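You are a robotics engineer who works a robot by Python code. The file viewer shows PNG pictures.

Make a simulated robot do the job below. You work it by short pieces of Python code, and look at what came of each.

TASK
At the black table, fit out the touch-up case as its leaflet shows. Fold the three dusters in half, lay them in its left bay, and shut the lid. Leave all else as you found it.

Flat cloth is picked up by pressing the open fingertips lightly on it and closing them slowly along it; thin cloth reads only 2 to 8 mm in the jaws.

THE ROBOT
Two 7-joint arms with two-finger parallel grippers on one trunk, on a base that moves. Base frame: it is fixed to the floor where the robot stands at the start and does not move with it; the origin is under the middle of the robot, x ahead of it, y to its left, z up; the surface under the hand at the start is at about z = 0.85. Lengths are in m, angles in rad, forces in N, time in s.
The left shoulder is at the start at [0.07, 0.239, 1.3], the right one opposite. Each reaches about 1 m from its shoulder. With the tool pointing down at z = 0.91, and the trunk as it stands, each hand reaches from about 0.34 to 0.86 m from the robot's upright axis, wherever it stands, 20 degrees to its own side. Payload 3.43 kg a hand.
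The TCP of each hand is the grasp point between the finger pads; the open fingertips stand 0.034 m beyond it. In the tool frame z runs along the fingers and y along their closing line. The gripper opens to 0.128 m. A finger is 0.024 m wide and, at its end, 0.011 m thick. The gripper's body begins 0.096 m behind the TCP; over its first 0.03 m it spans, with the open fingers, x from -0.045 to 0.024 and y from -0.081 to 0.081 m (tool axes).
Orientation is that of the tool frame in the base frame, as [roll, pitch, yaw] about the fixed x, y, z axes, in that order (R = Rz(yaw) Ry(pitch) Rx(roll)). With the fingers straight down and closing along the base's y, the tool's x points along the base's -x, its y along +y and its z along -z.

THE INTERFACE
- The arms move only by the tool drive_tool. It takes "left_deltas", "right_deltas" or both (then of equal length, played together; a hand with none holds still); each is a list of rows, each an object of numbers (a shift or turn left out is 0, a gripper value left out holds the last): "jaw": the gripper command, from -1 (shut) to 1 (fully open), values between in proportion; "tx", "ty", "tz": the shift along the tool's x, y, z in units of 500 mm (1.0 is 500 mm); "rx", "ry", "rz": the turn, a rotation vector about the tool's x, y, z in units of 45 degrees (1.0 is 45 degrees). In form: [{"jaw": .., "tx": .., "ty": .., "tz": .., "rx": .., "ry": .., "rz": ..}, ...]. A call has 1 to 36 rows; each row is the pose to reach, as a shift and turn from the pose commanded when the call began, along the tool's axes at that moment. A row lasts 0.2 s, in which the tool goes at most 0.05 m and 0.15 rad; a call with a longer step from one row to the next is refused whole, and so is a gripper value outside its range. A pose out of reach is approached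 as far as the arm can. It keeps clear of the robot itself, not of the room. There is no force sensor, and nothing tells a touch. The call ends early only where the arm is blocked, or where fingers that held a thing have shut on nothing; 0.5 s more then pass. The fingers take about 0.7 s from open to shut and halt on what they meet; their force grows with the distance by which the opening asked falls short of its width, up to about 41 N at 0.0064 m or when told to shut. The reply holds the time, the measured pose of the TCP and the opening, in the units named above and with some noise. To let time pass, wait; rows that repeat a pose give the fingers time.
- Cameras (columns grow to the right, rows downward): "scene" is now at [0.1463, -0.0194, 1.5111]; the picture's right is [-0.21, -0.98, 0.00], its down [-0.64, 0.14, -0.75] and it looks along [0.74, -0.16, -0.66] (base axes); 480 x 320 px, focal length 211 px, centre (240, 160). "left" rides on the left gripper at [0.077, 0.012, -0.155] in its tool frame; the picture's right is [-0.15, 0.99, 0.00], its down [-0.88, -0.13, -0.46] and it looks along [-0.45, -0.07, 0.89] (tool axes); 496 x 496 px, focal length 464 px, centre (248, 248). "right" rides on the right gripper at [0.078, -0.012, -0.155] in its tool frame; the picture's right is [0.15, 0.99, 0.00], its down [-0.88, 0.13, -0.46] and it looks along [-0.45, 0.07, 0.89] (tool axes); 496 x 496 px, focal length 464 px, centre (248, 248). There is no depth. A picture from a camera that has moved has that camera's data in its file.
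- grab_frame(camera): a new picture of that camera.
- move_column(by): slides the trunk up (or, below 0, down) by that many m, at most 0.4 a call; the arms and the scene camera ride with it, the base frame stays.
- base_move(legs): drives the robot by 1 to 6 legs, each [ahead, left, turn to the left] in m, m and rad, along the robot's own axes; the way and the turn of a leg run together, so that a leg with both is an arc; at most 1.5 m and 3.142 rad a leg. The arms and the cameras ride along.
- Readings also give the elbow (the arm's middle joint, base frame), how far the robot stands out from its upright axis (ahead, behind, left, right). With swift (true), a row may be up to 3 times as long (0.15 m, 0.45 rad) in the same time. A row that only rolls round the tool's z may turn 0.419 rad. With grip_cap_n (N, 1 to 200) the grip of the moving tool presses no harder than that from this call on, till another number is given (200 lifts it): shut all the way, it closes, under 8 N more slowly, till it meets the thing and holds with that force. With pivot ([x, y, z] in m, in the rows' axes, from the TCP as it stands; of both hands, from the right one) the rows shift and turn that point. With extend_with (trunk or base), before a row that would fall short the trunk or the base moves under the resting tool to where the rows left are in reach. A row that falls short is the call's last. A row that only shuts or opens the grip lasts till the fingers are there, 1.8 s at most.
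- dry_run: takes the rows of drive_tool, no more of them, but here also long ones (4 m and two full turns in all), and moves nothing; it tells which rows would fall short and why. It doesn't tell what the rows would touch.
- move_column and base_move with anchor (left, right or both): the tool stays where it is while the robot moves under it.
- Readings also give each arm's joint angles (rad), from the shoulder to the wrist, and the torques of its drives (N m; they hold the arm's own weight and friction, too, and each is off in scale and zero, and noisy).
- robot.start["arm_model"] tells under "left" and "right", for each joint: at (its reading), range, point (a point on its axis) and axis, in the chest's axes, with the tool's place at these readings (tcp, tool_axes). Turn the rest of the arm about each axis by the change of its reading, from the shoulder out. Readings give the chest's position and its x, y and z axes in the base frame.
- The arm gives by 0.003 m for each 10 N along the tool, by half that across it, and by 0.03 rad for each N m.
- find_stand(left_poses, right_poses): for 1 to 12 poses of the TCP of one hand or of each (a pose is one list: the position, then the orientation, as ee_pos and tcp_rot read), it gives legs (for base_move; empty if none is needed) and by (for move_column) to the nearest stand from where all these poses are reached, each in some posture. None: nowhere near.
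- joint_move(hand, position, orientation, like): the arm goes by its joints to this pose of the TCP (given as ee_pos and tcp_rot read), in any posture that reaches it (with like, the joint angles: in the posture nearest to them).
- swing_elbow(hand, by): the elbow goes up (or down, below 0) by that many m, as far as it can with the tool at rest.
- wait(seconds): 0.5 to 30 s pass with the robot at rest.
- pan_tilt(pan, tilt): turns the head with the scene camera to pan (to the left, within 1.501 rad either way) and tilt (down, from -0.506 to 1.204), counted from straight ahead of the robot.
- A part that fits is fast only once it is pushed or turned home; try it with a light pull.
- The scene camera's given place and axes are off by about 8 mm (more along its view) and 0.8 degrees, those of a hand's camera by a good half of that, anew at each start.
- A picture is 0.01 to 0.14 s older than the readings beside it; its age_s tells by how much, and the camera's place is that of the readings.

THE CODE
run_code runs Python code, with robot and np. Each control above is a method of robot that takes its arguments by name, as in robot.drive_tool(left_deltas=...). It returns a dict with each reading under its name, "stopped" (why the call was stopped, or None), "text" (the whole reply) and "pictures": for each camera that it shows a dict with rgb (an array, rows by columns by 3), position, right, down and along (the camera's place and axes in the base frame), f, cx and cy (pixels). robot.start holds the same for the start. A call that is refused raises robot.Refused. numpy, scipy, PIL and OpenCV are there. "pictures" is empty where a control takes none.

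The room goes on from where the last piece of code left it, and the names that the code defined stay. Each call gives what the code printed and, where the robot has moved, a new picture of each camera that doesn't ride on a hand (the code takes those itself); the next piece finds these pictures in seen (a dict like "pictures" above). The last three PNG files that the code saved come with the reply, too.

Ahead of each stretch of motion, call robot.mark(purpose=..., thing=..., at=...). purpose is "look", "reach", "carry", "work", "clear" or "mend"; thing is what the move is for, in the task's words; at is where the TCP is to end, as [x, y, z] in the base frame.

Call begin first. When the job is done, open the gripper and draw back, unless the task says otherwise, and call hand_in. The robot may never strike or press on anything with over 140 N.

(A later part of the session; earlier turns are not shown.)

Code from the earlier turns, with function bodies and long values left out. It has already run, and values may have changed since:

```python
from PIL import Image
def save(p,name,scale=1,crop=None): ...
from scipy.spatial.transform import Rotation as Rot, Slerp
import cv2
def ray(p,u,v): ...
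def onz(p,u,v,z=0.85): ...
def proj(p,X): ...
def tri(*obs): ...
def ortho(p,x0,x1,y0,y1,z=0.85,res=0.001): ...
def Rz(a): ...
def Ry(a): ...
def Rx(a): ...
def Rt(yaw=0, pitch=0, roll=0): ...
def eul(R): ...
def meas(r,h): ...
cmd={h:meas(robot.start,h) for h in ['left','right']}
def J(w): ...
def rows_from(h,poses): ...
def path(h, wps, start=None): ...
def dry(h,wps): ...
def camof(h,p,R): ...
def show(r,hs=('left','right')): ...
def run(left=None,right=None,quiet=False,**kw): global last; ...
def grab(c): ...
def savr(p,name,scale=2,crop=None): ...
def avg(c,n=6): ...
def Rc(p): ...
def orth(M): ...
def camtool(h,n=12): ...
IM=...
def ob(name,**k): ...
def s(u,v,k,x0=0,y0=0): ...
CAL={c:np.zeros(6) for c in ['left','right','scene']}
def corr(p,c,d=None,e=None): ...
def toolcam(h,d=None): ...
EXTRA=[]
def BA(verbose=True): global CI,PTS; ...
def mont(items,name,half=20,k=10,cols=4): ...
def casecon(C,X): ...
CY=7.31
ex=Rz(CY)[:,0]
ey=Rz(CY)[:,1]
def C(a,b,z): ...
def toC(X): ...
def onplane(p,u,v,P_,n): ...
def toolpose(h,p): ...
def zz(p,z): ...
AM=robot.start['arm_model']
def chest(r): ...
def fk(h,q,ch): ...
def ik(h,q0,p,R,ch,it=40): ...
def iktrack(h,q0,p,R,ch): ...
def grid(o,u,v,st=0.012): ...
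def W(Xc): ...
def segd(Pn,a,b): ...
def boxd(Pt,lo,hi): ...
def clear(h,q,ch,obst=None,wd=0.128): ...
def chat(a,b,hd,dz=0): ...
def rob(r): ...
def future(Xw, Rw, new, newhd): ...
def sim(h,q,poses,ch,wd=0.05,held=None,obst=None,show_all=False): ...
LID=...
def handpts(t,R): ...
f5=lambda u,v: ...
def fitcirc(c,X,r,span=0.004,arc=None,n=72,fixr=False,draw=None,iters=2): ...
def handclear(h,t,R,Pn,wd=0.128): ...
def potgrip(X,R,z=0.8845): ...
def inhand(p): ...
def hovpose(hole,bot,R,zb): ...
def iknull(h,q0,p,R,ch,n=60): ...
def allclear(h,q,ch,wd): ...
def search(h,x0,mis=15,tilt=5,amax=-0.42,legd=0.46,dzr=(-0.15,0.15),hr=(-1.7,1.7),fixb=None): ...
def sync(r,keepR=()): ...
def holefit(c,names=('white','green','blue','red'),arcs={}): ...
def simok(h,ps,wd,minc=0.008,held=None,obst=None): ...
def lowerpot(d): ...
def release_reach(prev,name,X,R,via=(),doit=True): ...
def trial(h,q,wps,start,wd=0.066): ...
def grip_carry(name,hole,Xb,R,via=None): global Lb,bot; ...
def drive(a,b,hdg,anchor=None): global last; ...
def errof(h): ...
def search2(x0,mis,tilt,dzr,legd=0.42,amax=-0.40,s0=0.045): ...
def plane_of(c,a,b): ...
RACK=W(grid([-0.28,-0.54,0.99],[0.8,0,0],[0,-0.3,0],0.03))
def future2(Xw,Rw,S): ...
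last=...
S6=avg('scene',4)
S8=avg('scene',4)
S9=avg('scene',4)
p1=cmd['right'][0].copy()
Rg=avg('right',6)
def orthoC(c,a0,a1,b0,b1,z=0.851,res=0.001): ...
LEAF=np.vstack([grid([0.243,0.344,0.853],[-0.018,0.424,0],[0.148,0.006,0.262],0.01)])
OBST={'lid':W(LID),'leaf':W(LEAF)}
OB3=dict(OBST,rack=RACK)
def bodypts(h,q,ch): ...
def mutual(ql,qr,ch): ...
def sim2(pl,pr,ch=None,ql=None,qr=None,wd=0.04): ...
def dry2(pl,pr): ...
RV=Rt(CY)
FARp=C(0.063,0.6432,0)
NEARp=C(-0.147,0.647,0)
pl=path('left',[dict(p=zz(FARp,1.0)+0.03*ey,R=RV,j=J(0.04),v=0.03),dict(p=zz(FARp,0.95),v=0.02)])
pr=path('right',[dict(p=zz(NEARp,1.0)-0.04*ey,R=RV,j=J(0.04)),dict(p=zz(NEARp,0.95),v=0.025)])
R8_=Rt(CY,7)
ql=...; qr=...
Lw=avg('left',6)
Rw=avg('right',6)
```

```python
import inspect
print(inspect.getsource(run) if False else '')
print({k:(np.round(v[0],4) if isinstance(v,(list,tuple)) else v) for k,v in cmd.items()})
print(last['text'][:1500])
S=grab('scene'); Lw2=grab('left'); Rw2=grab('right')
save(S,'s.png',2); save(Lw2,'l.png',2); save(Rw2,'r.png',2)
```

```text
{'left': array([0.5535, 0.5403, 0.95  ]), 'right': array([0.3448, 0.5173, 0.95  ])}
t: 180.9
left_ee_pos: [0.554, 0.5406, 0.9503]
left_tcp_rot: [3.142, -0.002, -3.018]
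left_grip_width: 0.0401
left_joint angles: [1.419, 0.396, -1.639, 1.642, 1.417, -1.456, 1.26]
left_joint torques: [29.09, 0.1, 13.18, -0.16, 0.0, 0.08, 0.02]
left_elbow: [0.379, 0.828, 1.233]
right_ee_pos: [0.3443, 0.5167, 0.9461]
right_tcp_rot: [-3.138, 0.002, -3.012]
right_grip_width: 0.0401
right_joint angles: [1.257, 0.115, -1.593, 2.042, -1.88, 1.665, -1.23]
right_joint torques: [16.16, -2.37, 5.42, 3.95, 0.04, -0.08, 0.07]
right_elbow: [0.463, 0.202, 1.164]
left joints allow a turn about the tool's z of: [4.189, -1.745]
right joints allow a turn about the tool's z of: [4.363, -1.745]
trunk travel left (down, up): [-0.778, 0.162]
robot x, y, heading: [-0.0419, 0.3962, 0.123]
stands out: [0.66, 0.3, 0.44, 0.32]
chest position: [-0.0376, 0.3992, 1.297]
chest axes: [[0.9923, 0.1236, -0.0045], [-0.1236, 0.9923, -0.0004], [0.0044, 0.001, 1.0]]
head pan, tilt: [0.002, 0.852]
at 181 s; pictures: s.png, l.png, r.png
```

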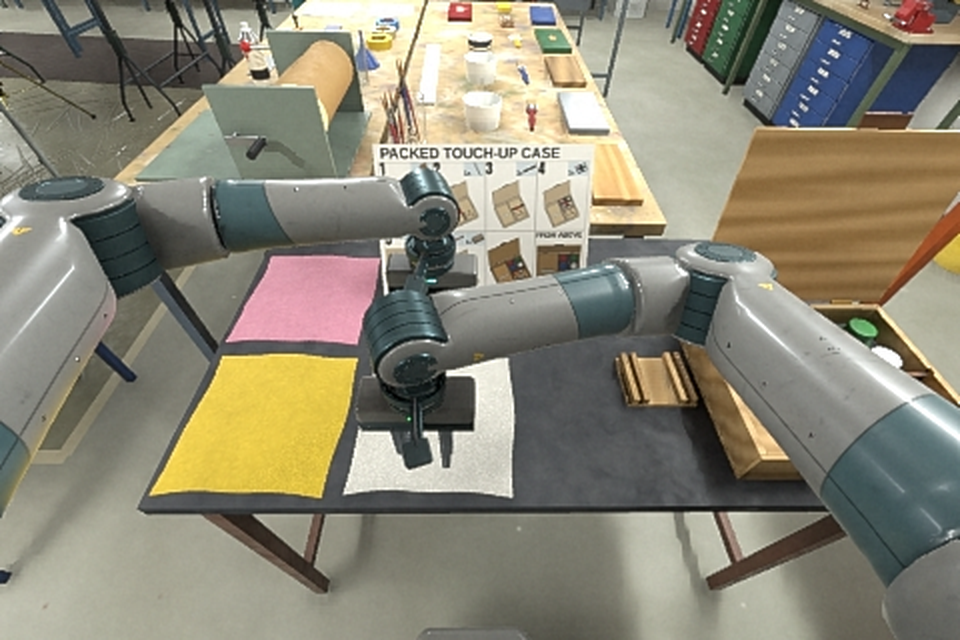

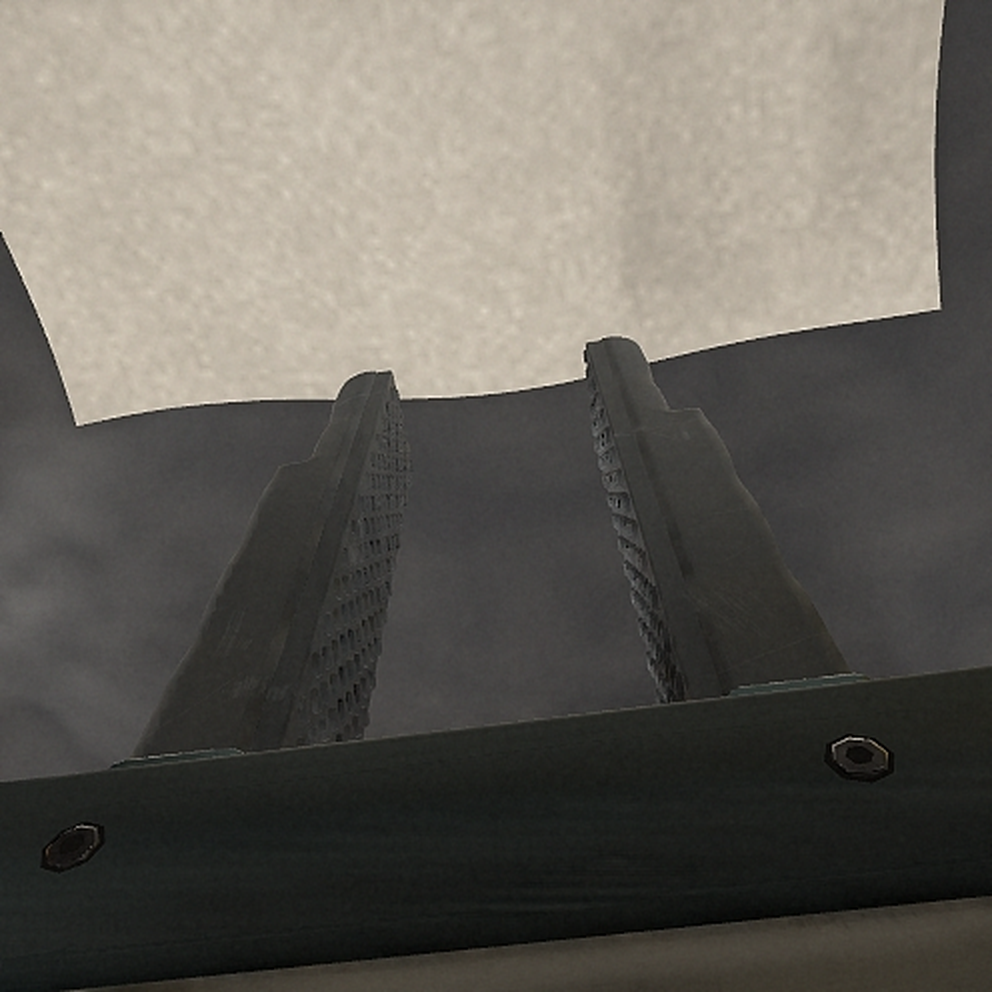

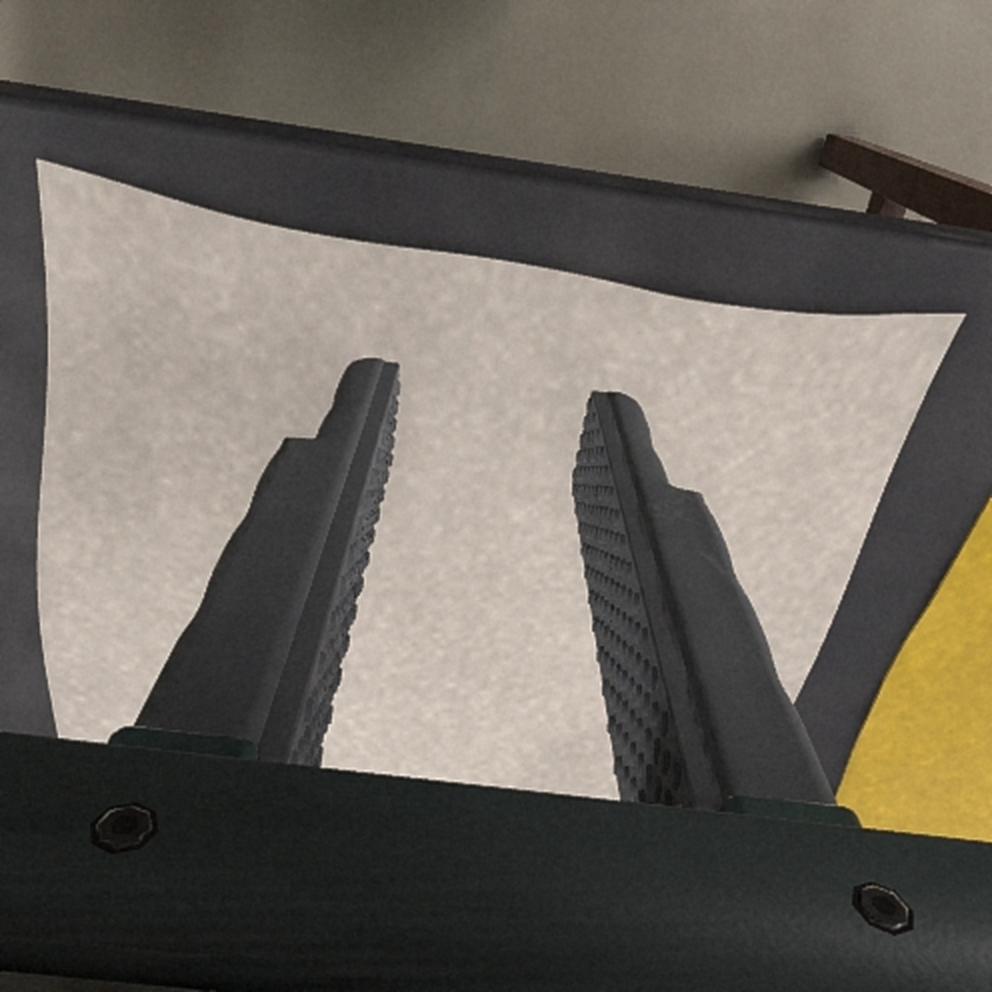

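```python
cL=corr(Lw2,'left'); cR=corr(Rw2,'right')
for nm,c,pts in [('L',cL,[(77,426),(941,309),(495,394)]),('R',cR,[(36,158),(966,314),(520,262)])]:
    for u,v in pts:
        print(nm,np.round(toC(onz(c,u/2,v/2,0.851)),4))
print(toC(cmd['left'][0]),toC(cmd['right'][0]))
print(toC(np.array(last['left_ee_pos'])),toC(np.array(last['right_ee_pos'])))
print(OBST); print(OB3)
```

```text
L [0.076  0.5158 0.851 ]
L [0.0793 0.7664 0.851 ]
L [0.0851 0.6395 0.851 ]
R [-0.178   0.5245  0.851 ]
R [-0.1734  0.7732  0.851 ]
R [-0.1698  0.6506  0.851 ]
[0.063  0.6432 0.95  ] [-0.147  0.647  0.95 ]
[0.0635 0.6435 0.9503] [-0.1475  0.6464  0.9461]
{'lid': array([[ 0.7487, -0.2656,  0.932 ],
       [ 0.7472, -0.2541,  0.932 ],
       [ 0.7457, -0.2425,  0.932 ],
       ...,
       [ 0.8137, -0.0575,  1.245 ],
       [ 0.8123, -0.0462,  1.245 ],
       [ 0.8108, -0.0349,  1.245 ]], shape=(1728, 3)), 'leaf': array([[0.7702, 0.2664, 0.853 ],
       [0.7685, 0.2761, 0.853 ],
       [0.7668, 0.2859, 0.853 ],
       ...,
       [0.8477, 0.69  , 1.115 ],
       [0.8461, 0.6997, 1.115 ],
       [0.8444, 0.7095, 1.115 ]], shape=(1408, 3))}
{'lid': array([[ 0.7487, -0.2656,  0.932 ],
       [ 0.7472, -0.2541,  0.932 ],
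       [ 0.7457, -0.2425,  0.932 ],
       ...,
       [ 0.8137, -0.0575,  1.245 ],
       [ 0.8123, -0.0462,  1.245 ],
       [ 0.8108, -0.0349,  1.245 ]], shape=(1728, 3)), 'leaf': array([[0.7702, 0.2664, 0.853 ],
       [0.7685, 0.2761, 0.853 ],
       [0.7668, 0.2859, 0.853 ],
       ...,
       [0.8477, 0.69  , 1.115 ],
       [0.8461, 0.6997, 1.115 ],
       [0.8444, 0.7095, 1.115 ]], shape=(1408, 3)), 'rack': array([[ 0.3639, -0.6769,  0.99  ],
       [ 0.3933, -0.6732,  0.99  ],
       [ 0.4227, -0.6694,  0.99  ],
       ...,
       [ 1.1368, -0.8802,  0.99  ],
       [ 1.1662, -0.8765,  0.99  ],
       [ 1.1956, -0.8727,  0.99  ]], shape=(336, 3))}
at 181 s; pictures: none, as the robot has not moved
```

```python
tpR,tRR=toolpose('right',avg('right',10)); tpL,tRL=toolpose('left',avg('left',10))
print(tpR-cmd['right'][0],Rot.from_matrix(cmd['right'][1].T@tRR).as_rotvec(),tpL-cmd['left'][0],Rot.from_matrix(cmd['left'][1].T@tRL).as_rotvec())
cmd['right']=(tpR.copy(),cmd['right'][1])
FARp=C(0.063,0.6420,0.8835);NEARp=C(-0.147,0.6480,0.8835)
robot.mark(purpose='reach',thing='white duster',at=[float(x) for x in FARp])
pl=path('left',[dict(p=zz(FARp,0.897),R=RV,v=0.03),dict(p=FARp,v=0.005)])
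pr=path('right',[dict(p=zz(NEARp,0.897),R=RV,v=0.03),dict(p=NEARp,v=0.005)])
sim2(pl,pr)
if dry2(pl,pr):
    r=run(left=pl,right=pr)
    print(errof('left'),errof('right'))
    print(r['left_joint torques'],r['right_joint torques'])
    save(grab('left'),'l.png',2); save(grab('right'),'r.png',2)
```

```text
[-0.0006 -0.0006 -0.0037] [ 0.0054 -0.0009 -0.0005] [ 0.0008 -0.0002  0.0007] [0.0007 0.0021 0.0043]
ikerr 0.0 mutual 0.035 clear (0.152, 'left', 'leaf', 'plug') joint margin (np.float64(0.38), 'right', 6) [ 1.3  0.4 -1.7  1.6  1.3 -1.4  1.2] [ 1.2  0.1 -1.7  2.  -2.   1.6 -1.3]
every row is in reach
t 182.2 stopped: None
left pos [0.5541 0.5396 0.8857] err [0.0004 0.0005 0.0022] roterr [0.    0.002 0.004] grip 0.0401 elbow [0.376, 0.819, 1.198] 
   q [1.335, 0.374, -1.689, 1.574, 1.344, -1.37, 1.237] tq [26.56, -0.82, 10.74, 0.2, 0.12, 0.64, -0.08]
right pos [0.3442 0.5178 0.8858] err [-0.0004 -0.0005  0.0023] roterr [ 0.004 -0.002 -0.002] grip 0.0401 elbow [0.45, 0.198, 1.131] 
   q [1.178, 0.122, -1.676, 1.976, -1.991, 1.592, -1.278] tq [13.27, -1.87, 3.93, 3.56, 0.0, -0.11, 0.1]
[ 0.0007 -0.      0.0025] [-0.0003 -0.0005  0.0025]
[26.56, -0.82, 10.74, 0.2, 0.12, 0.64, -0.08] [13.27, -1.87, 3.93, 3.56, 0.0, -0.11, 0.1]
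at 182 s; pictures: scene, l.png, r.png
```

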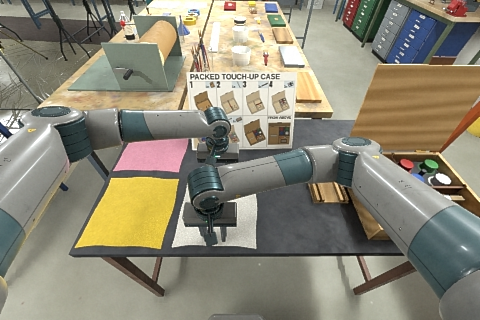

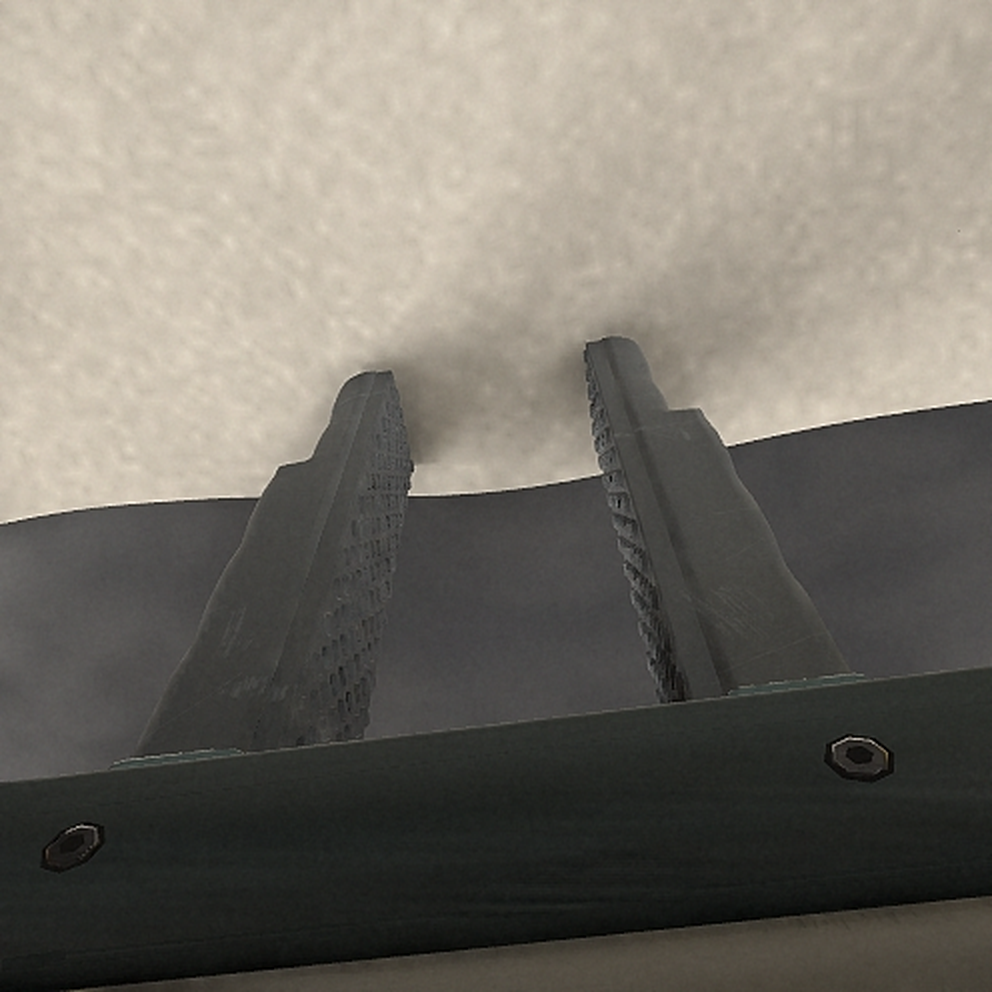

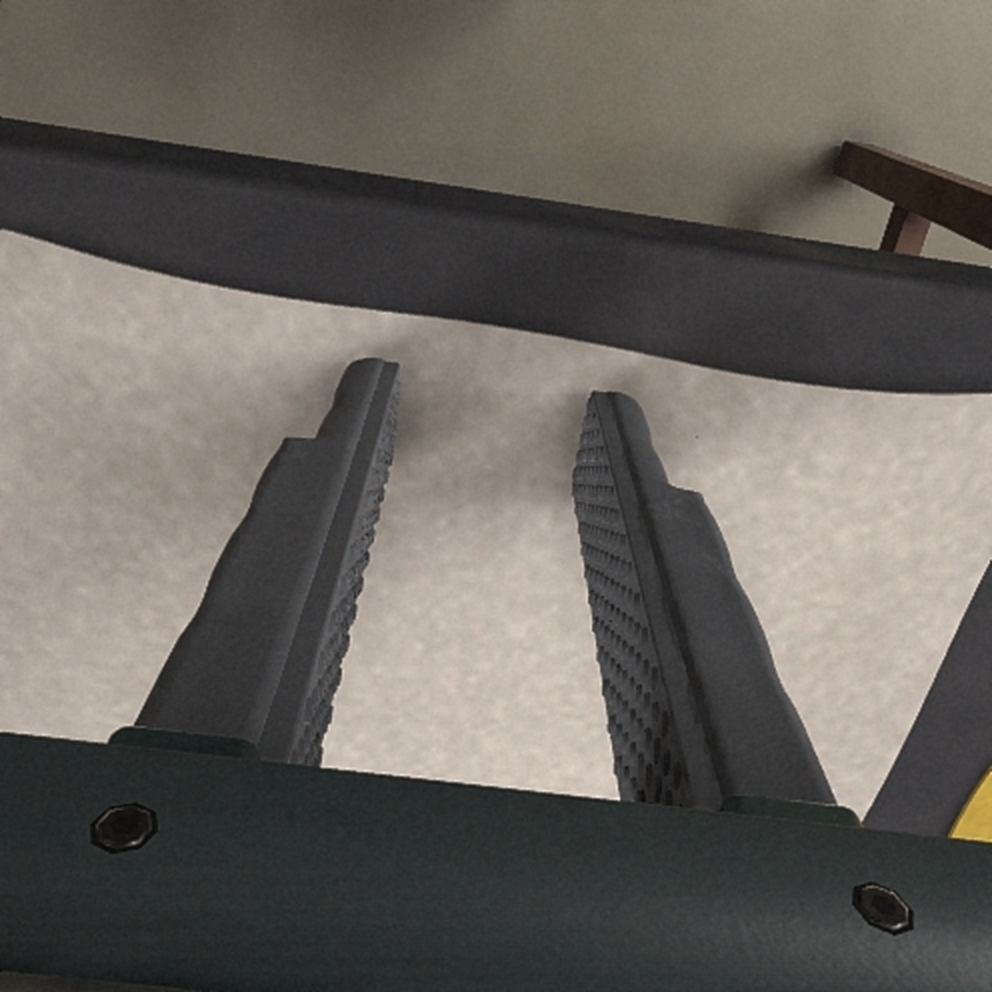

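```python
robot.mark(purpose='work',thing='white duster',at=[float(x) for x in FARp])
def closerows(h,ws=(0.035,0.030,0.025,0.020,0.015)):
    p,R=cmd[h]
    return [(p,R,J(w)) for w in ws]+[(p,R,-1.0)]*2
r=run(left=closerows('left'),right=closerows('right'))
save(grab('left'),'l.png',2); save(grab('right'),'r.png',2)
```

```text
t: 185.3
left_ee_pos: [0.554, 0.5401, 0.886]
left_tcp_rot: [-3.138, 0.0, -3.018]
left_grip_width: 0.0161
left_joint angles: [1.335, 0.379, -1.688, 1.58, 1.342, -1.368, 1.237]
left_joint torques: [29.13, -0.29, 13.02, 0.65, -0.06, -0.01, -0.13]
left_elbow: [0.376, 0.82, 1.198]
right_ee_pos: [0.3448, 0.5185, 0.8861]
right_tcp_rot: [-3.138, -0.005, -3.012]
right_grip_width: 0.0132
right_joint angles: [1.18, 0.122, -1.672, 1.97, -1.983, 1.592, -1.281]
right_joint torques: [15.3, -2.68, 5.12, 5.01, 0.07, 0.07, 0.13]
right_elbow: [0.4509, 0.198, 1.131]
left joints allow a turn about the tool's z of: [4.189, -1.745]
right joints allow a turn about the tool's z of: [4.538, -1.745]
trunk travel left (down, up): [-0.778, 0.162]
robot x, y, heading: [-0.0419, 0.3961, 0.123]
stands out: [0.66, 0.3, 0.44, 0.33]
chest position: [-0.0379, 0.3994, 1.2973]
chest axes: [[0.9923, 0.1236, -0.0043], [-0.1236, 0.9923, -0.0006], [0.0042, 0.0011, 1.0]]
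head pan, tilt: [0.002, 0.852]
stopped in row 5 (right hand): the held thing left the tool; the commanded pose is now the measured one
at 185 s; pictures: scene, l.png, r.png
```

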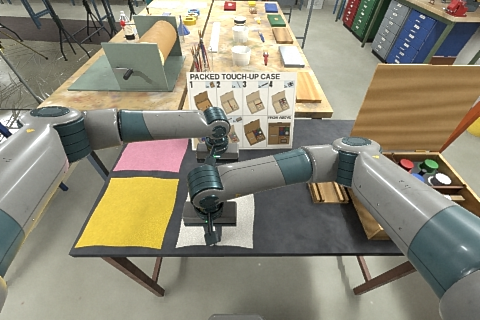

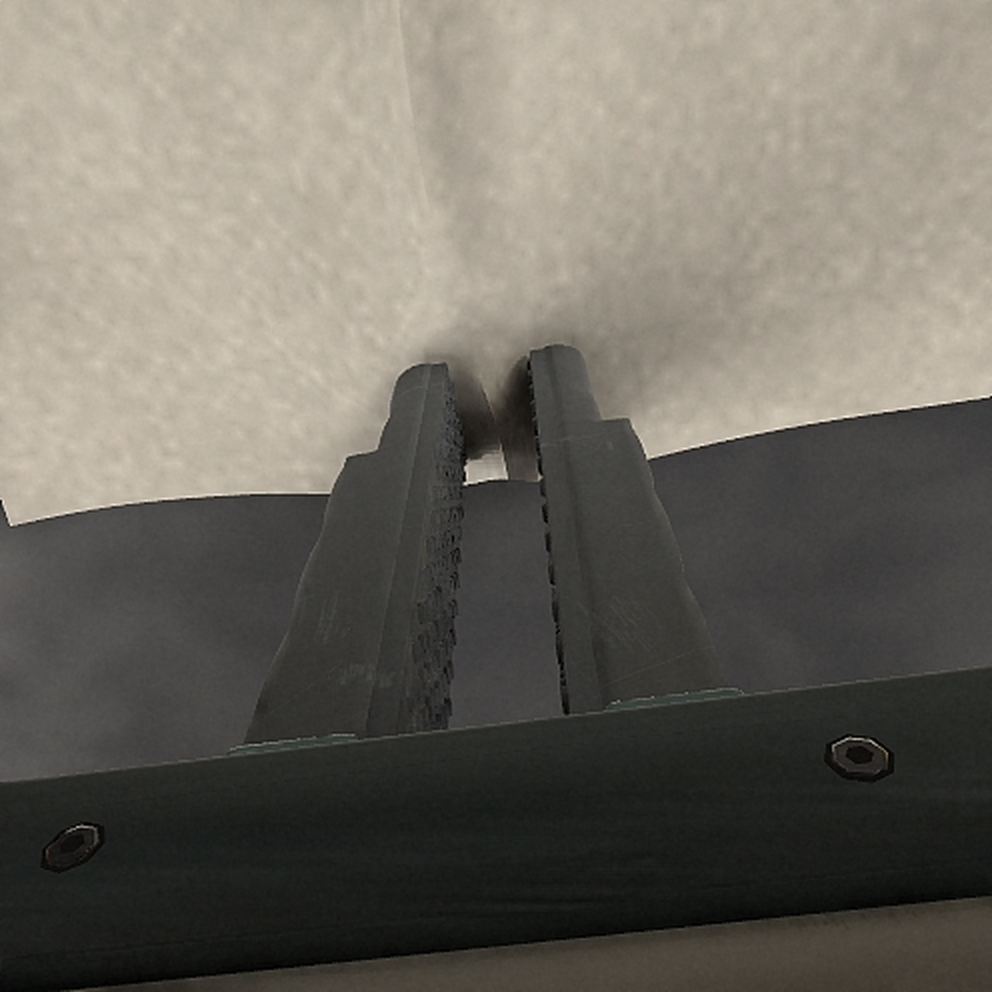

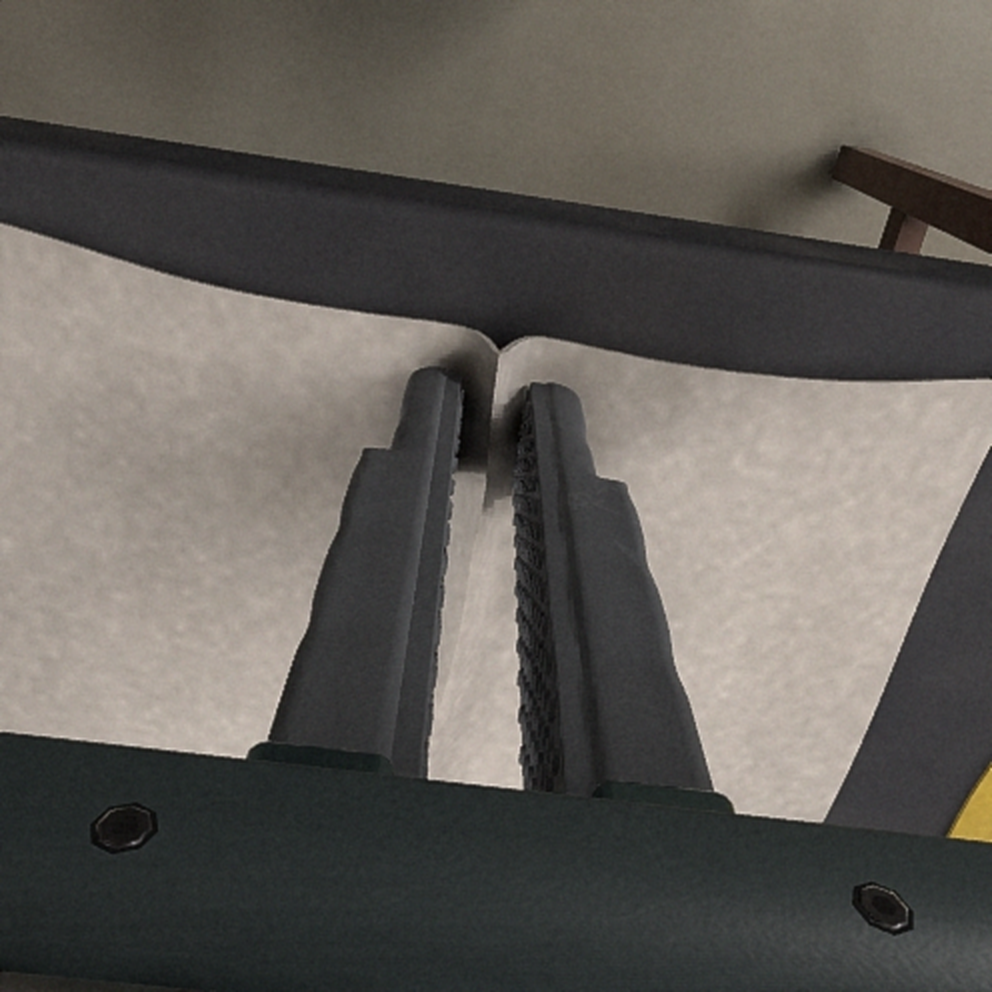

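```python
print(cmd['left'][0],cmd['right'][0])
pl=[(zz(cmd['left'][0],0.8848),cmd['left'][1],-1.0)]*3
pr=[(zz(cmd['right'][0],0.8848),cmd['right'][1],-1.0)]*3
r=run(left=pl,right=pr)
save(grab('left'),'l.png',2); save(grab('right'),'r.png',2)
```

```text
[0.554  0.5401 0.886 ] [0.3448 0.5185 0.8861]
t 186.7 stopped: None
left pos [0.5539 0.5393 0.8859] err [-0.0001 -0.0008  0.0011] roterr [-0.002  0.     0.001] grip 0.0024 elbow [0.376, 0.819, 1.198] 
   q [1.333, 0.375, -1.686, 1.576, 1.342, -1.37, 1.236] tq [27.96, 0.6, 10.47, -0.89, -0.55, 0.12, -0.04]
right pos [0.3448 0.5188 0.8858] err [0.     0.0003 0.001 ] roterr [ 0.    -0.001  0.   ] grip 0.0024 elbow [0.4509, 0.198, 1.131] 
   q [1.178, 0.122, -1.672, 1.967, -1.984, 1.59, -1.283] tq [14.3, -2.34, 4.7, 4.33, 0.34, -0.02, 0.1]
at 187 s; pictures: scene, l.png, r.png
```

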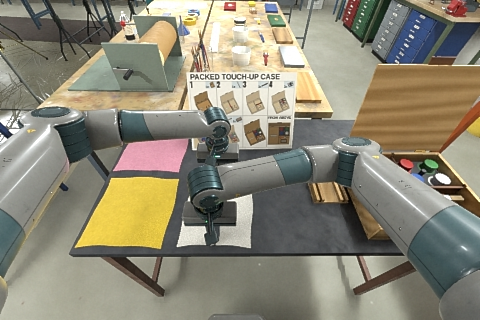

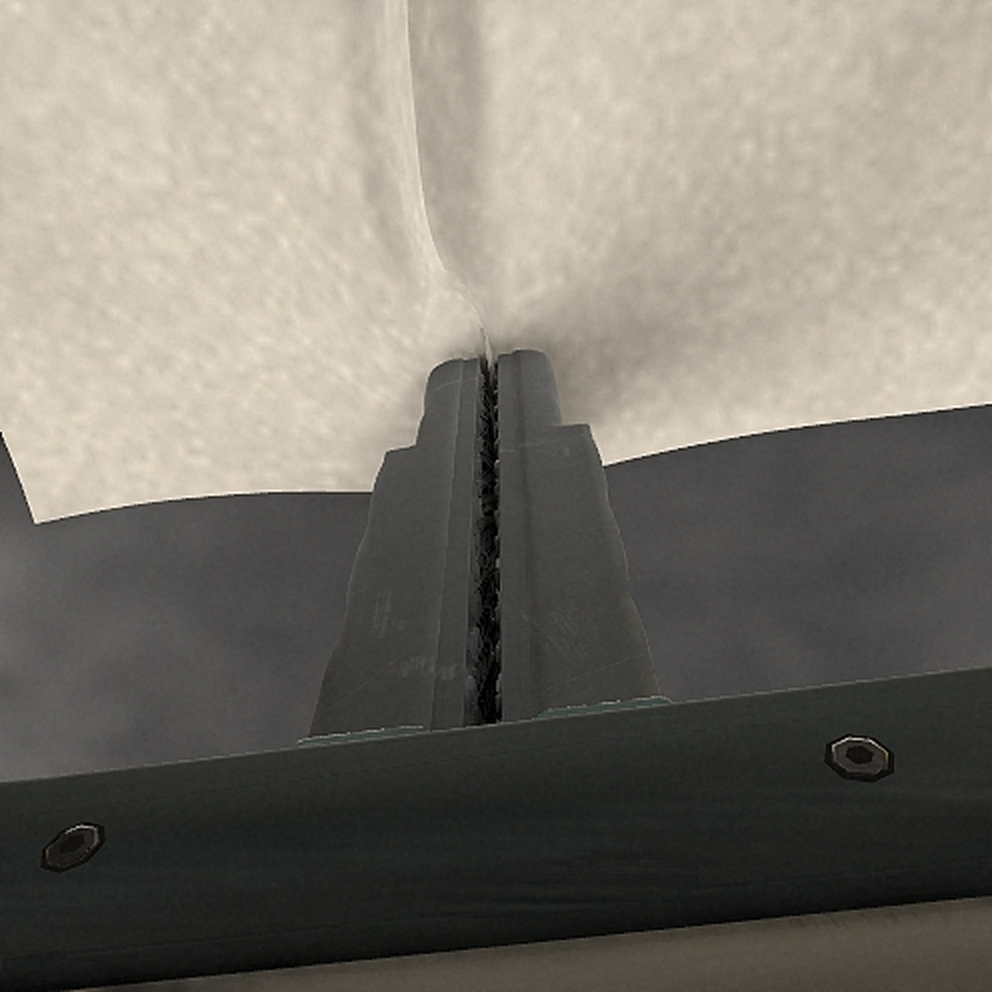

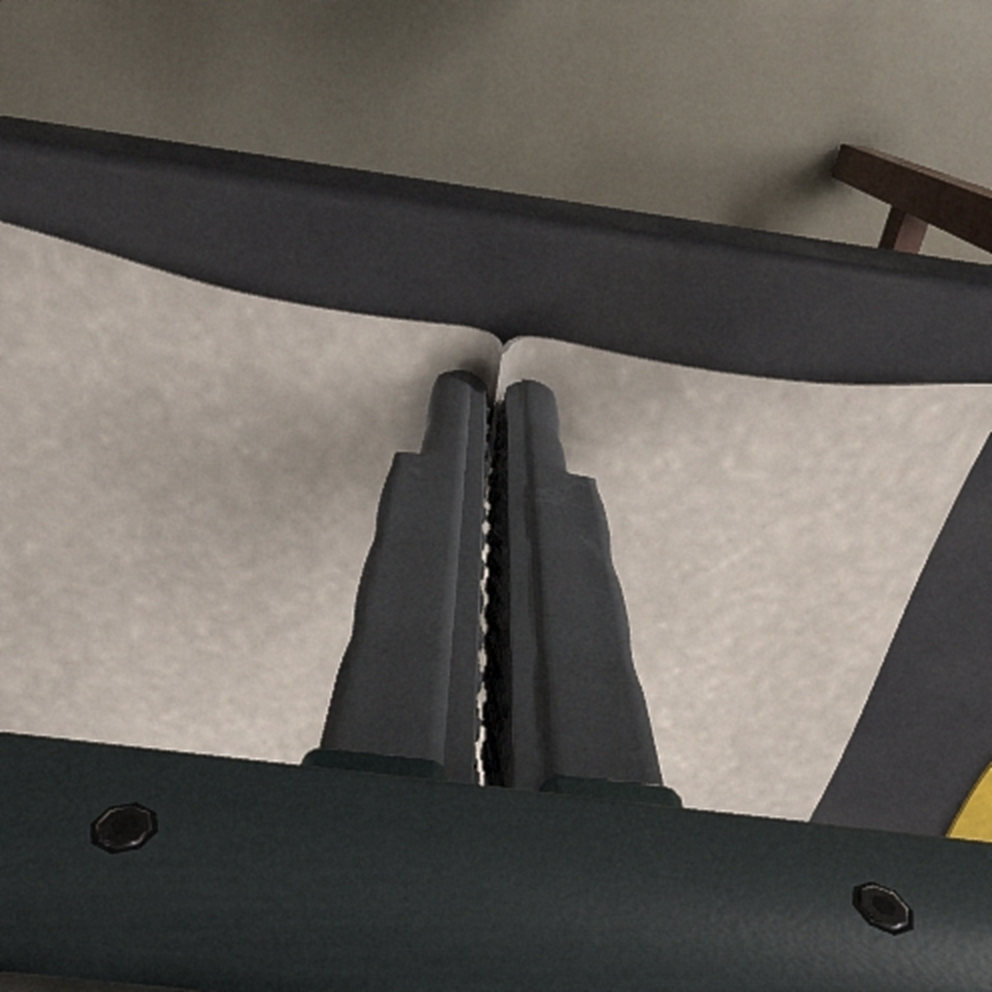

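```python
bl=toC(cmd['left'][0]);br=toC(cmd['right'][0]);print(bl,br)
bm=(bl[1]+br[1])/2
RP=Rt(CY,8,0)
pl=path('left',[dict(p=C(bl[0],bl[1],0.90),R=RV,v=0.015),dict(p=C(bl[0]-0.001,bl[1],1.0),v=0.025),dict(p=C(0.099,bm,1.095),R=RP,v=0.03)])
pr=path('right',[dict(p=C(br[0],br[1],0.90),R=RV,v=0.015),dict(p=C(br[0]+0.001,br[1],1.0),v=0.025),dict(p=C(-0.109,bm,1.095),R=RP,v=0.03)])
print(len(pl),len(pr))
o=sim2(pl,pr,wd=0.003)
print(dry2(pl,pr))
```

```text
[0.0634 0.643  0.8848] [-0.1468  0.6481  0.8848]
11 11
ikerr 0.0001 mutual 0.031 clear (0.153, 'left', 'leaf', 'fing') joint margin (np.float64(0.22), 'right', 6) [ 1.6  0.4 -1.6  1.7  1.5 -1.6  1.3] [ 1.5  0.1 -1.4  2.1 -1.7  1.8 -1.2]
every row is in reach
True
at 187 s; pictures: scene
```

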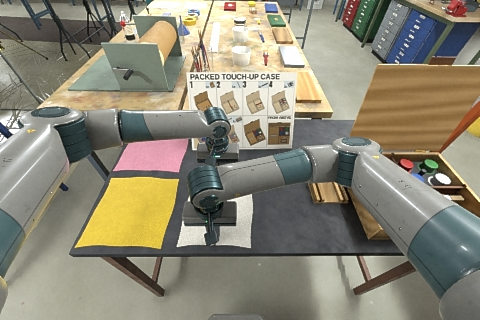

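```python
robot.mark(purpose='work',thing='white duster (fold in half by lifting its midline)',at=[float(x) for x in pl[-1][0]])
r=run(left=pl,right=pr)
save(grab('scene'),'s.png',2);save(grab('left'),'l.png',2); save(grab('right'),'r.png',2)
```

```text
t 189.5 stopped: None
left pos [0.5891 0.5474 1.0951] err [0.0001 0.0002 0.0001] roterr [-0.001 -0.001 -0.002] grip 0.0024 elbow [0.382, 0.834, 1.319] 
   q [1.616, 0.41, -1.55, 1.676, 1.478, -1.562, 1.271] tq [29.83, -0.56, 13.08, -1.8, -0.39, 0.35, -0.02]
right pos [0.3827 0.5214 1.0952] err [0.0001 0.0007 0.0002] roterr [ 0.001 -0.001 -0.001] grip 0.0024 elbow [0.483, 0.209, 1.304] 
   q [1.574, 0.106, -1.484, 2.075, -1.66, 1.703, -1.19] tq [16.95, -0.56, 5.38, 0.01, -0.08, -0.04, 0.12]
at 191 s; pictures: scene, s.png, l.png, r.png
```

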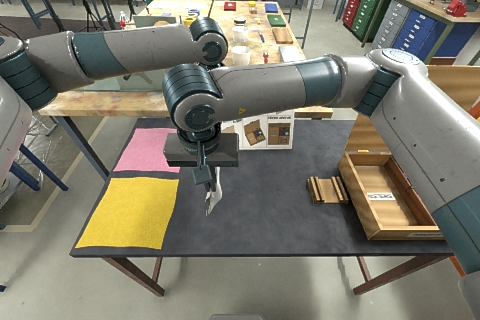

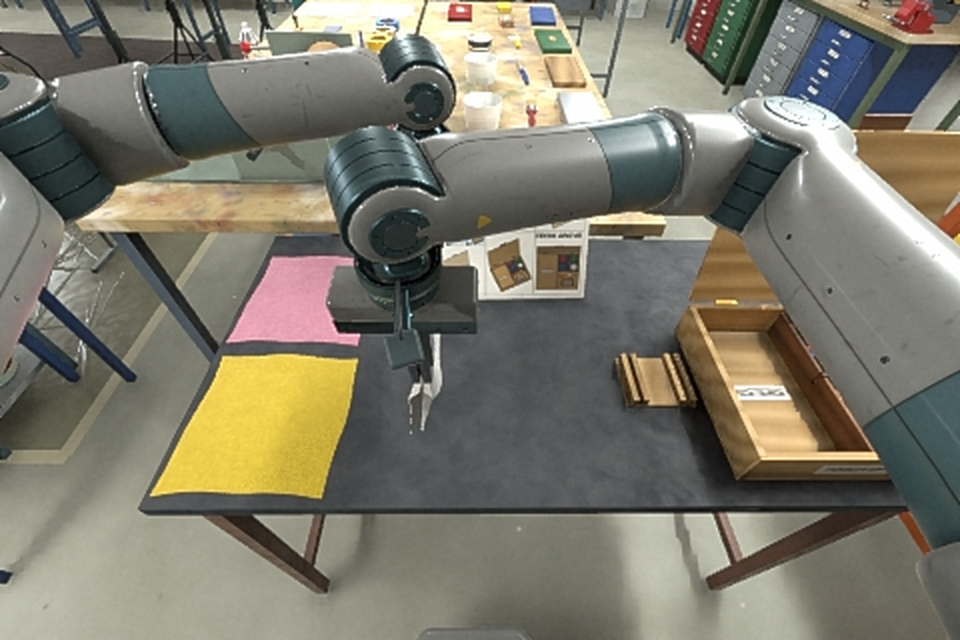

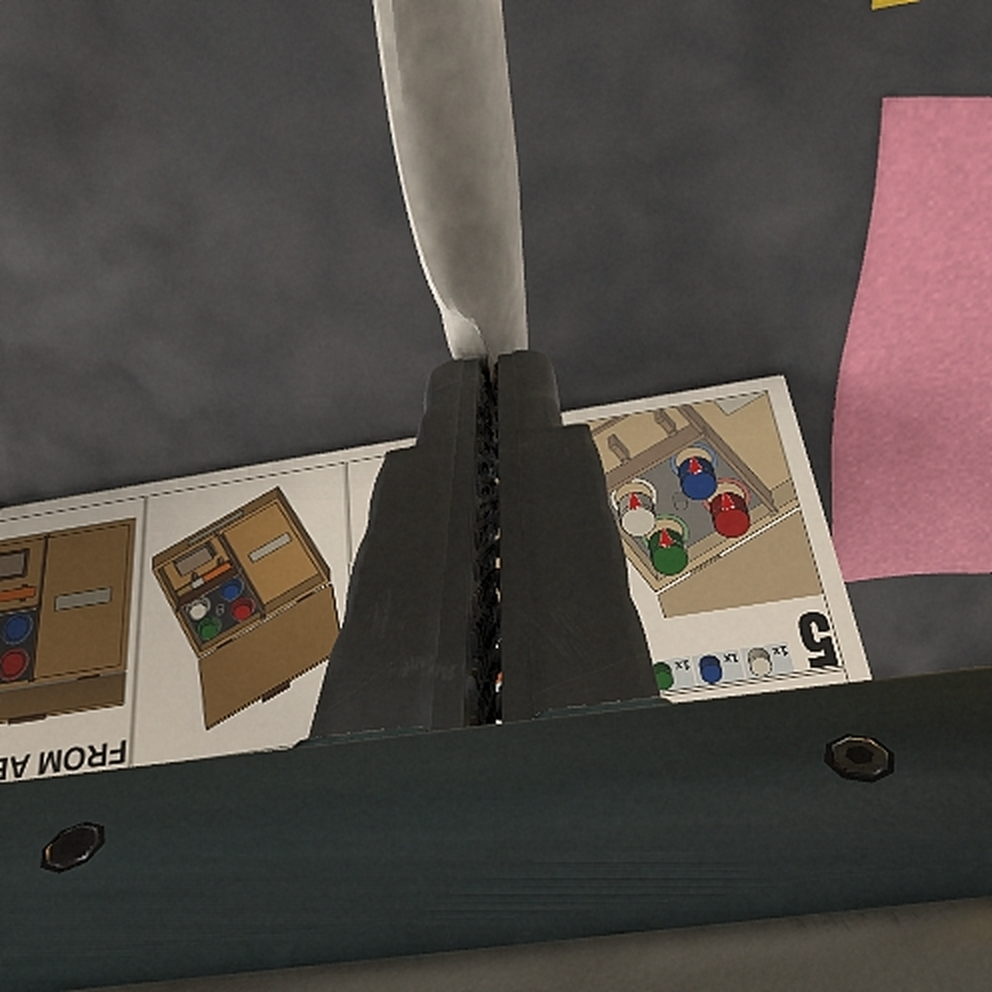

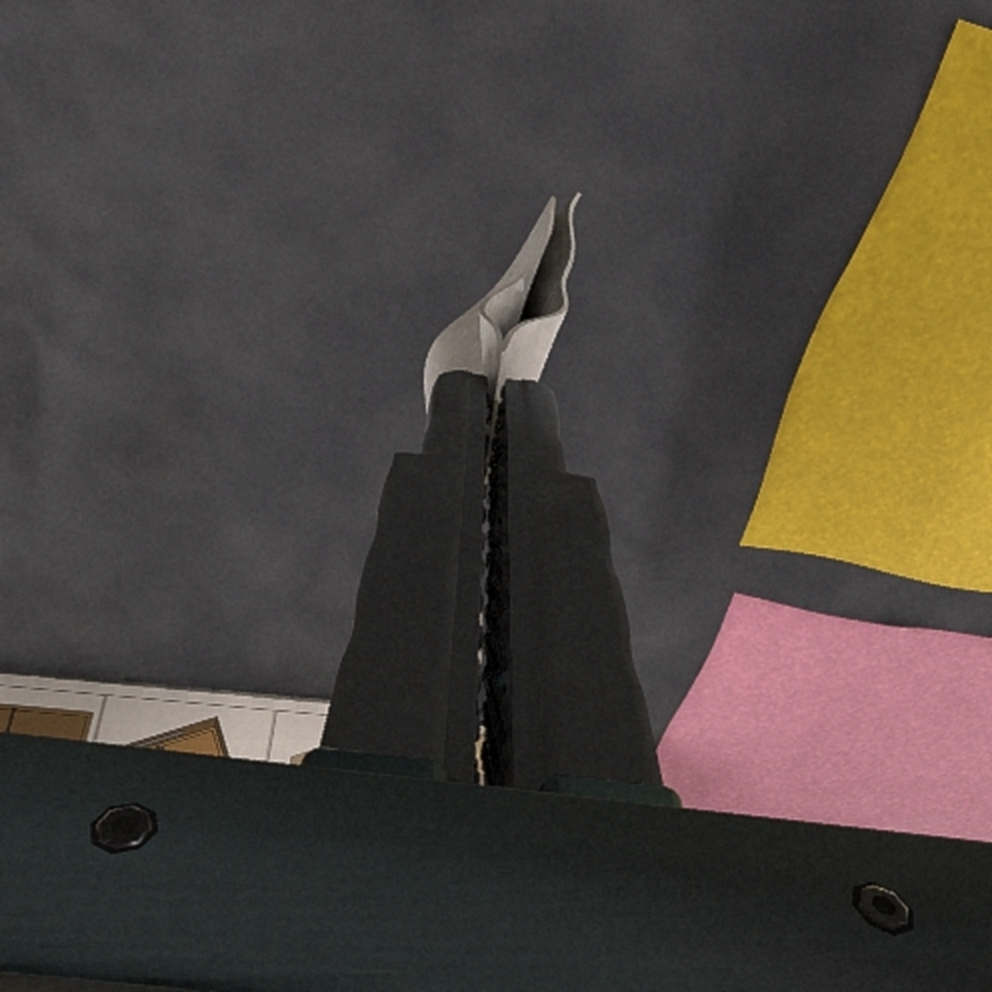

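```python
def tip2tcp(tip,R): return tip-0.034*R[:,2]
def layplan(zs=0.861,b0=0.152,L=0.108,pitch=8,roll=22,aF=0.104,aN=-0.104,drop=0.020,drag=0.006):
    # returns tip waypoints for both hands
    out={}
    zt0=zs+L
    pts=[(b0,zt0+0.012,0,0.03),(b0-0.006,zt0+0.001,0,0.014),(b0-0.020,zt0-0.009,3,0.018)]
    zend=zs+drop; bend=b0-(zt0-zend)-drag-0.006
    pts.append((bend,zend,roll,0.02))
    for h,a in (('left',aF),('right',aN)):
        w=[]
        for b,z,ro,v in pts:
            R=Rt(CY,pitch,ro);w.append(dict(p=tip2tcp(C(a,b,z),R),R=R,v=v,w=0.08))
        out[h]=w
    return out,pts
for bb in (0.083,0.05):
    ch=chat(-0.546,bb,0,-0.002)
    lp,pts=layplan()
    st={h:(cmd[h][0]+(bb-0.576)*ey,cmd[h][1],-1.0) for h in cmd}
    pl=path('left',lp['left'],st['left']);pr=path('right',lp['right'],st['right'])
    print(len(pl),len(pr),pts)
    sim2(pl,pr,ch,wd=0.003)
```

```text
13 13 [(0.152, 0.981, 0, 0.03), (0.146, 0.97, 0, 0.014), (0.132, 0.96, 3, 0.018), (0.05200000000000003, 0.881, 22, 0.02)]
ikerr 0.0 mutual 0.031 clear (0.018, 'left', 'lid', 'plug') joint margin (np.float64(0.25), 'right', 4) [ 1.4 -0.1 -1.8  1.1  1.3 -1.6  1.3] [ 1.2  0.6 -1.7  2.3 -2.2  1.2 -1.5]
13 13 [(0.152, 0.981, 0, 0.03), (0.146, 0.97, 0, 0.014), (0.132, 0.96, 3, 0.018), (0.05200000000000003, 0.881, 22, 0.02)]
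ikerr 0.0 mutual 0.031 clear (0.018, 'left', 'lid', 'plug') joint margin (np.float64(0.28), 'right', 4) [ 1.4 -0.  -1.8  1.2  1.3 -1.6  1.3] [ 1.2  0.6 -1.7  2.2 -2.2  1.2 -1.4]
at 191 s; pictures: none, as the robot has not moved
```

```python
robot.mark(purpose='carry',thing='white duster',at=[float(x) for x in C(0.099,0.150,1.095)])
r=drive(-0.546,0.080,0)
print(toC(cmd['left'][0]),toC(cmd['right'][0]),eul(cmd['left'][1]),eul(cmd['right'][1]),r['left_grip_width'],r['right_grip_width'])
S=avg('scene',4);Lc=avg('left',4);Rc_1=avg('right',4)
save(S,'s.png',2);save(Lc,'l.png',2); save(Rc_1,'r.png',2)
```

```text
t 194.3 base [-0.5448  0.0791  0.    ] 0.25304289572686756 [0.68, 0.3, 0.45, 0.32] stopped None
[0.1004 0.153  1.0948] [-0.1077  0.1511  1.0948] [-3.1397  0.1398 -3.005 ] [-3.1398  0.1393 -3.0048] 0.0024 0.0024
at 194 s; pictures: scene, s.png, l.png, r.png
```

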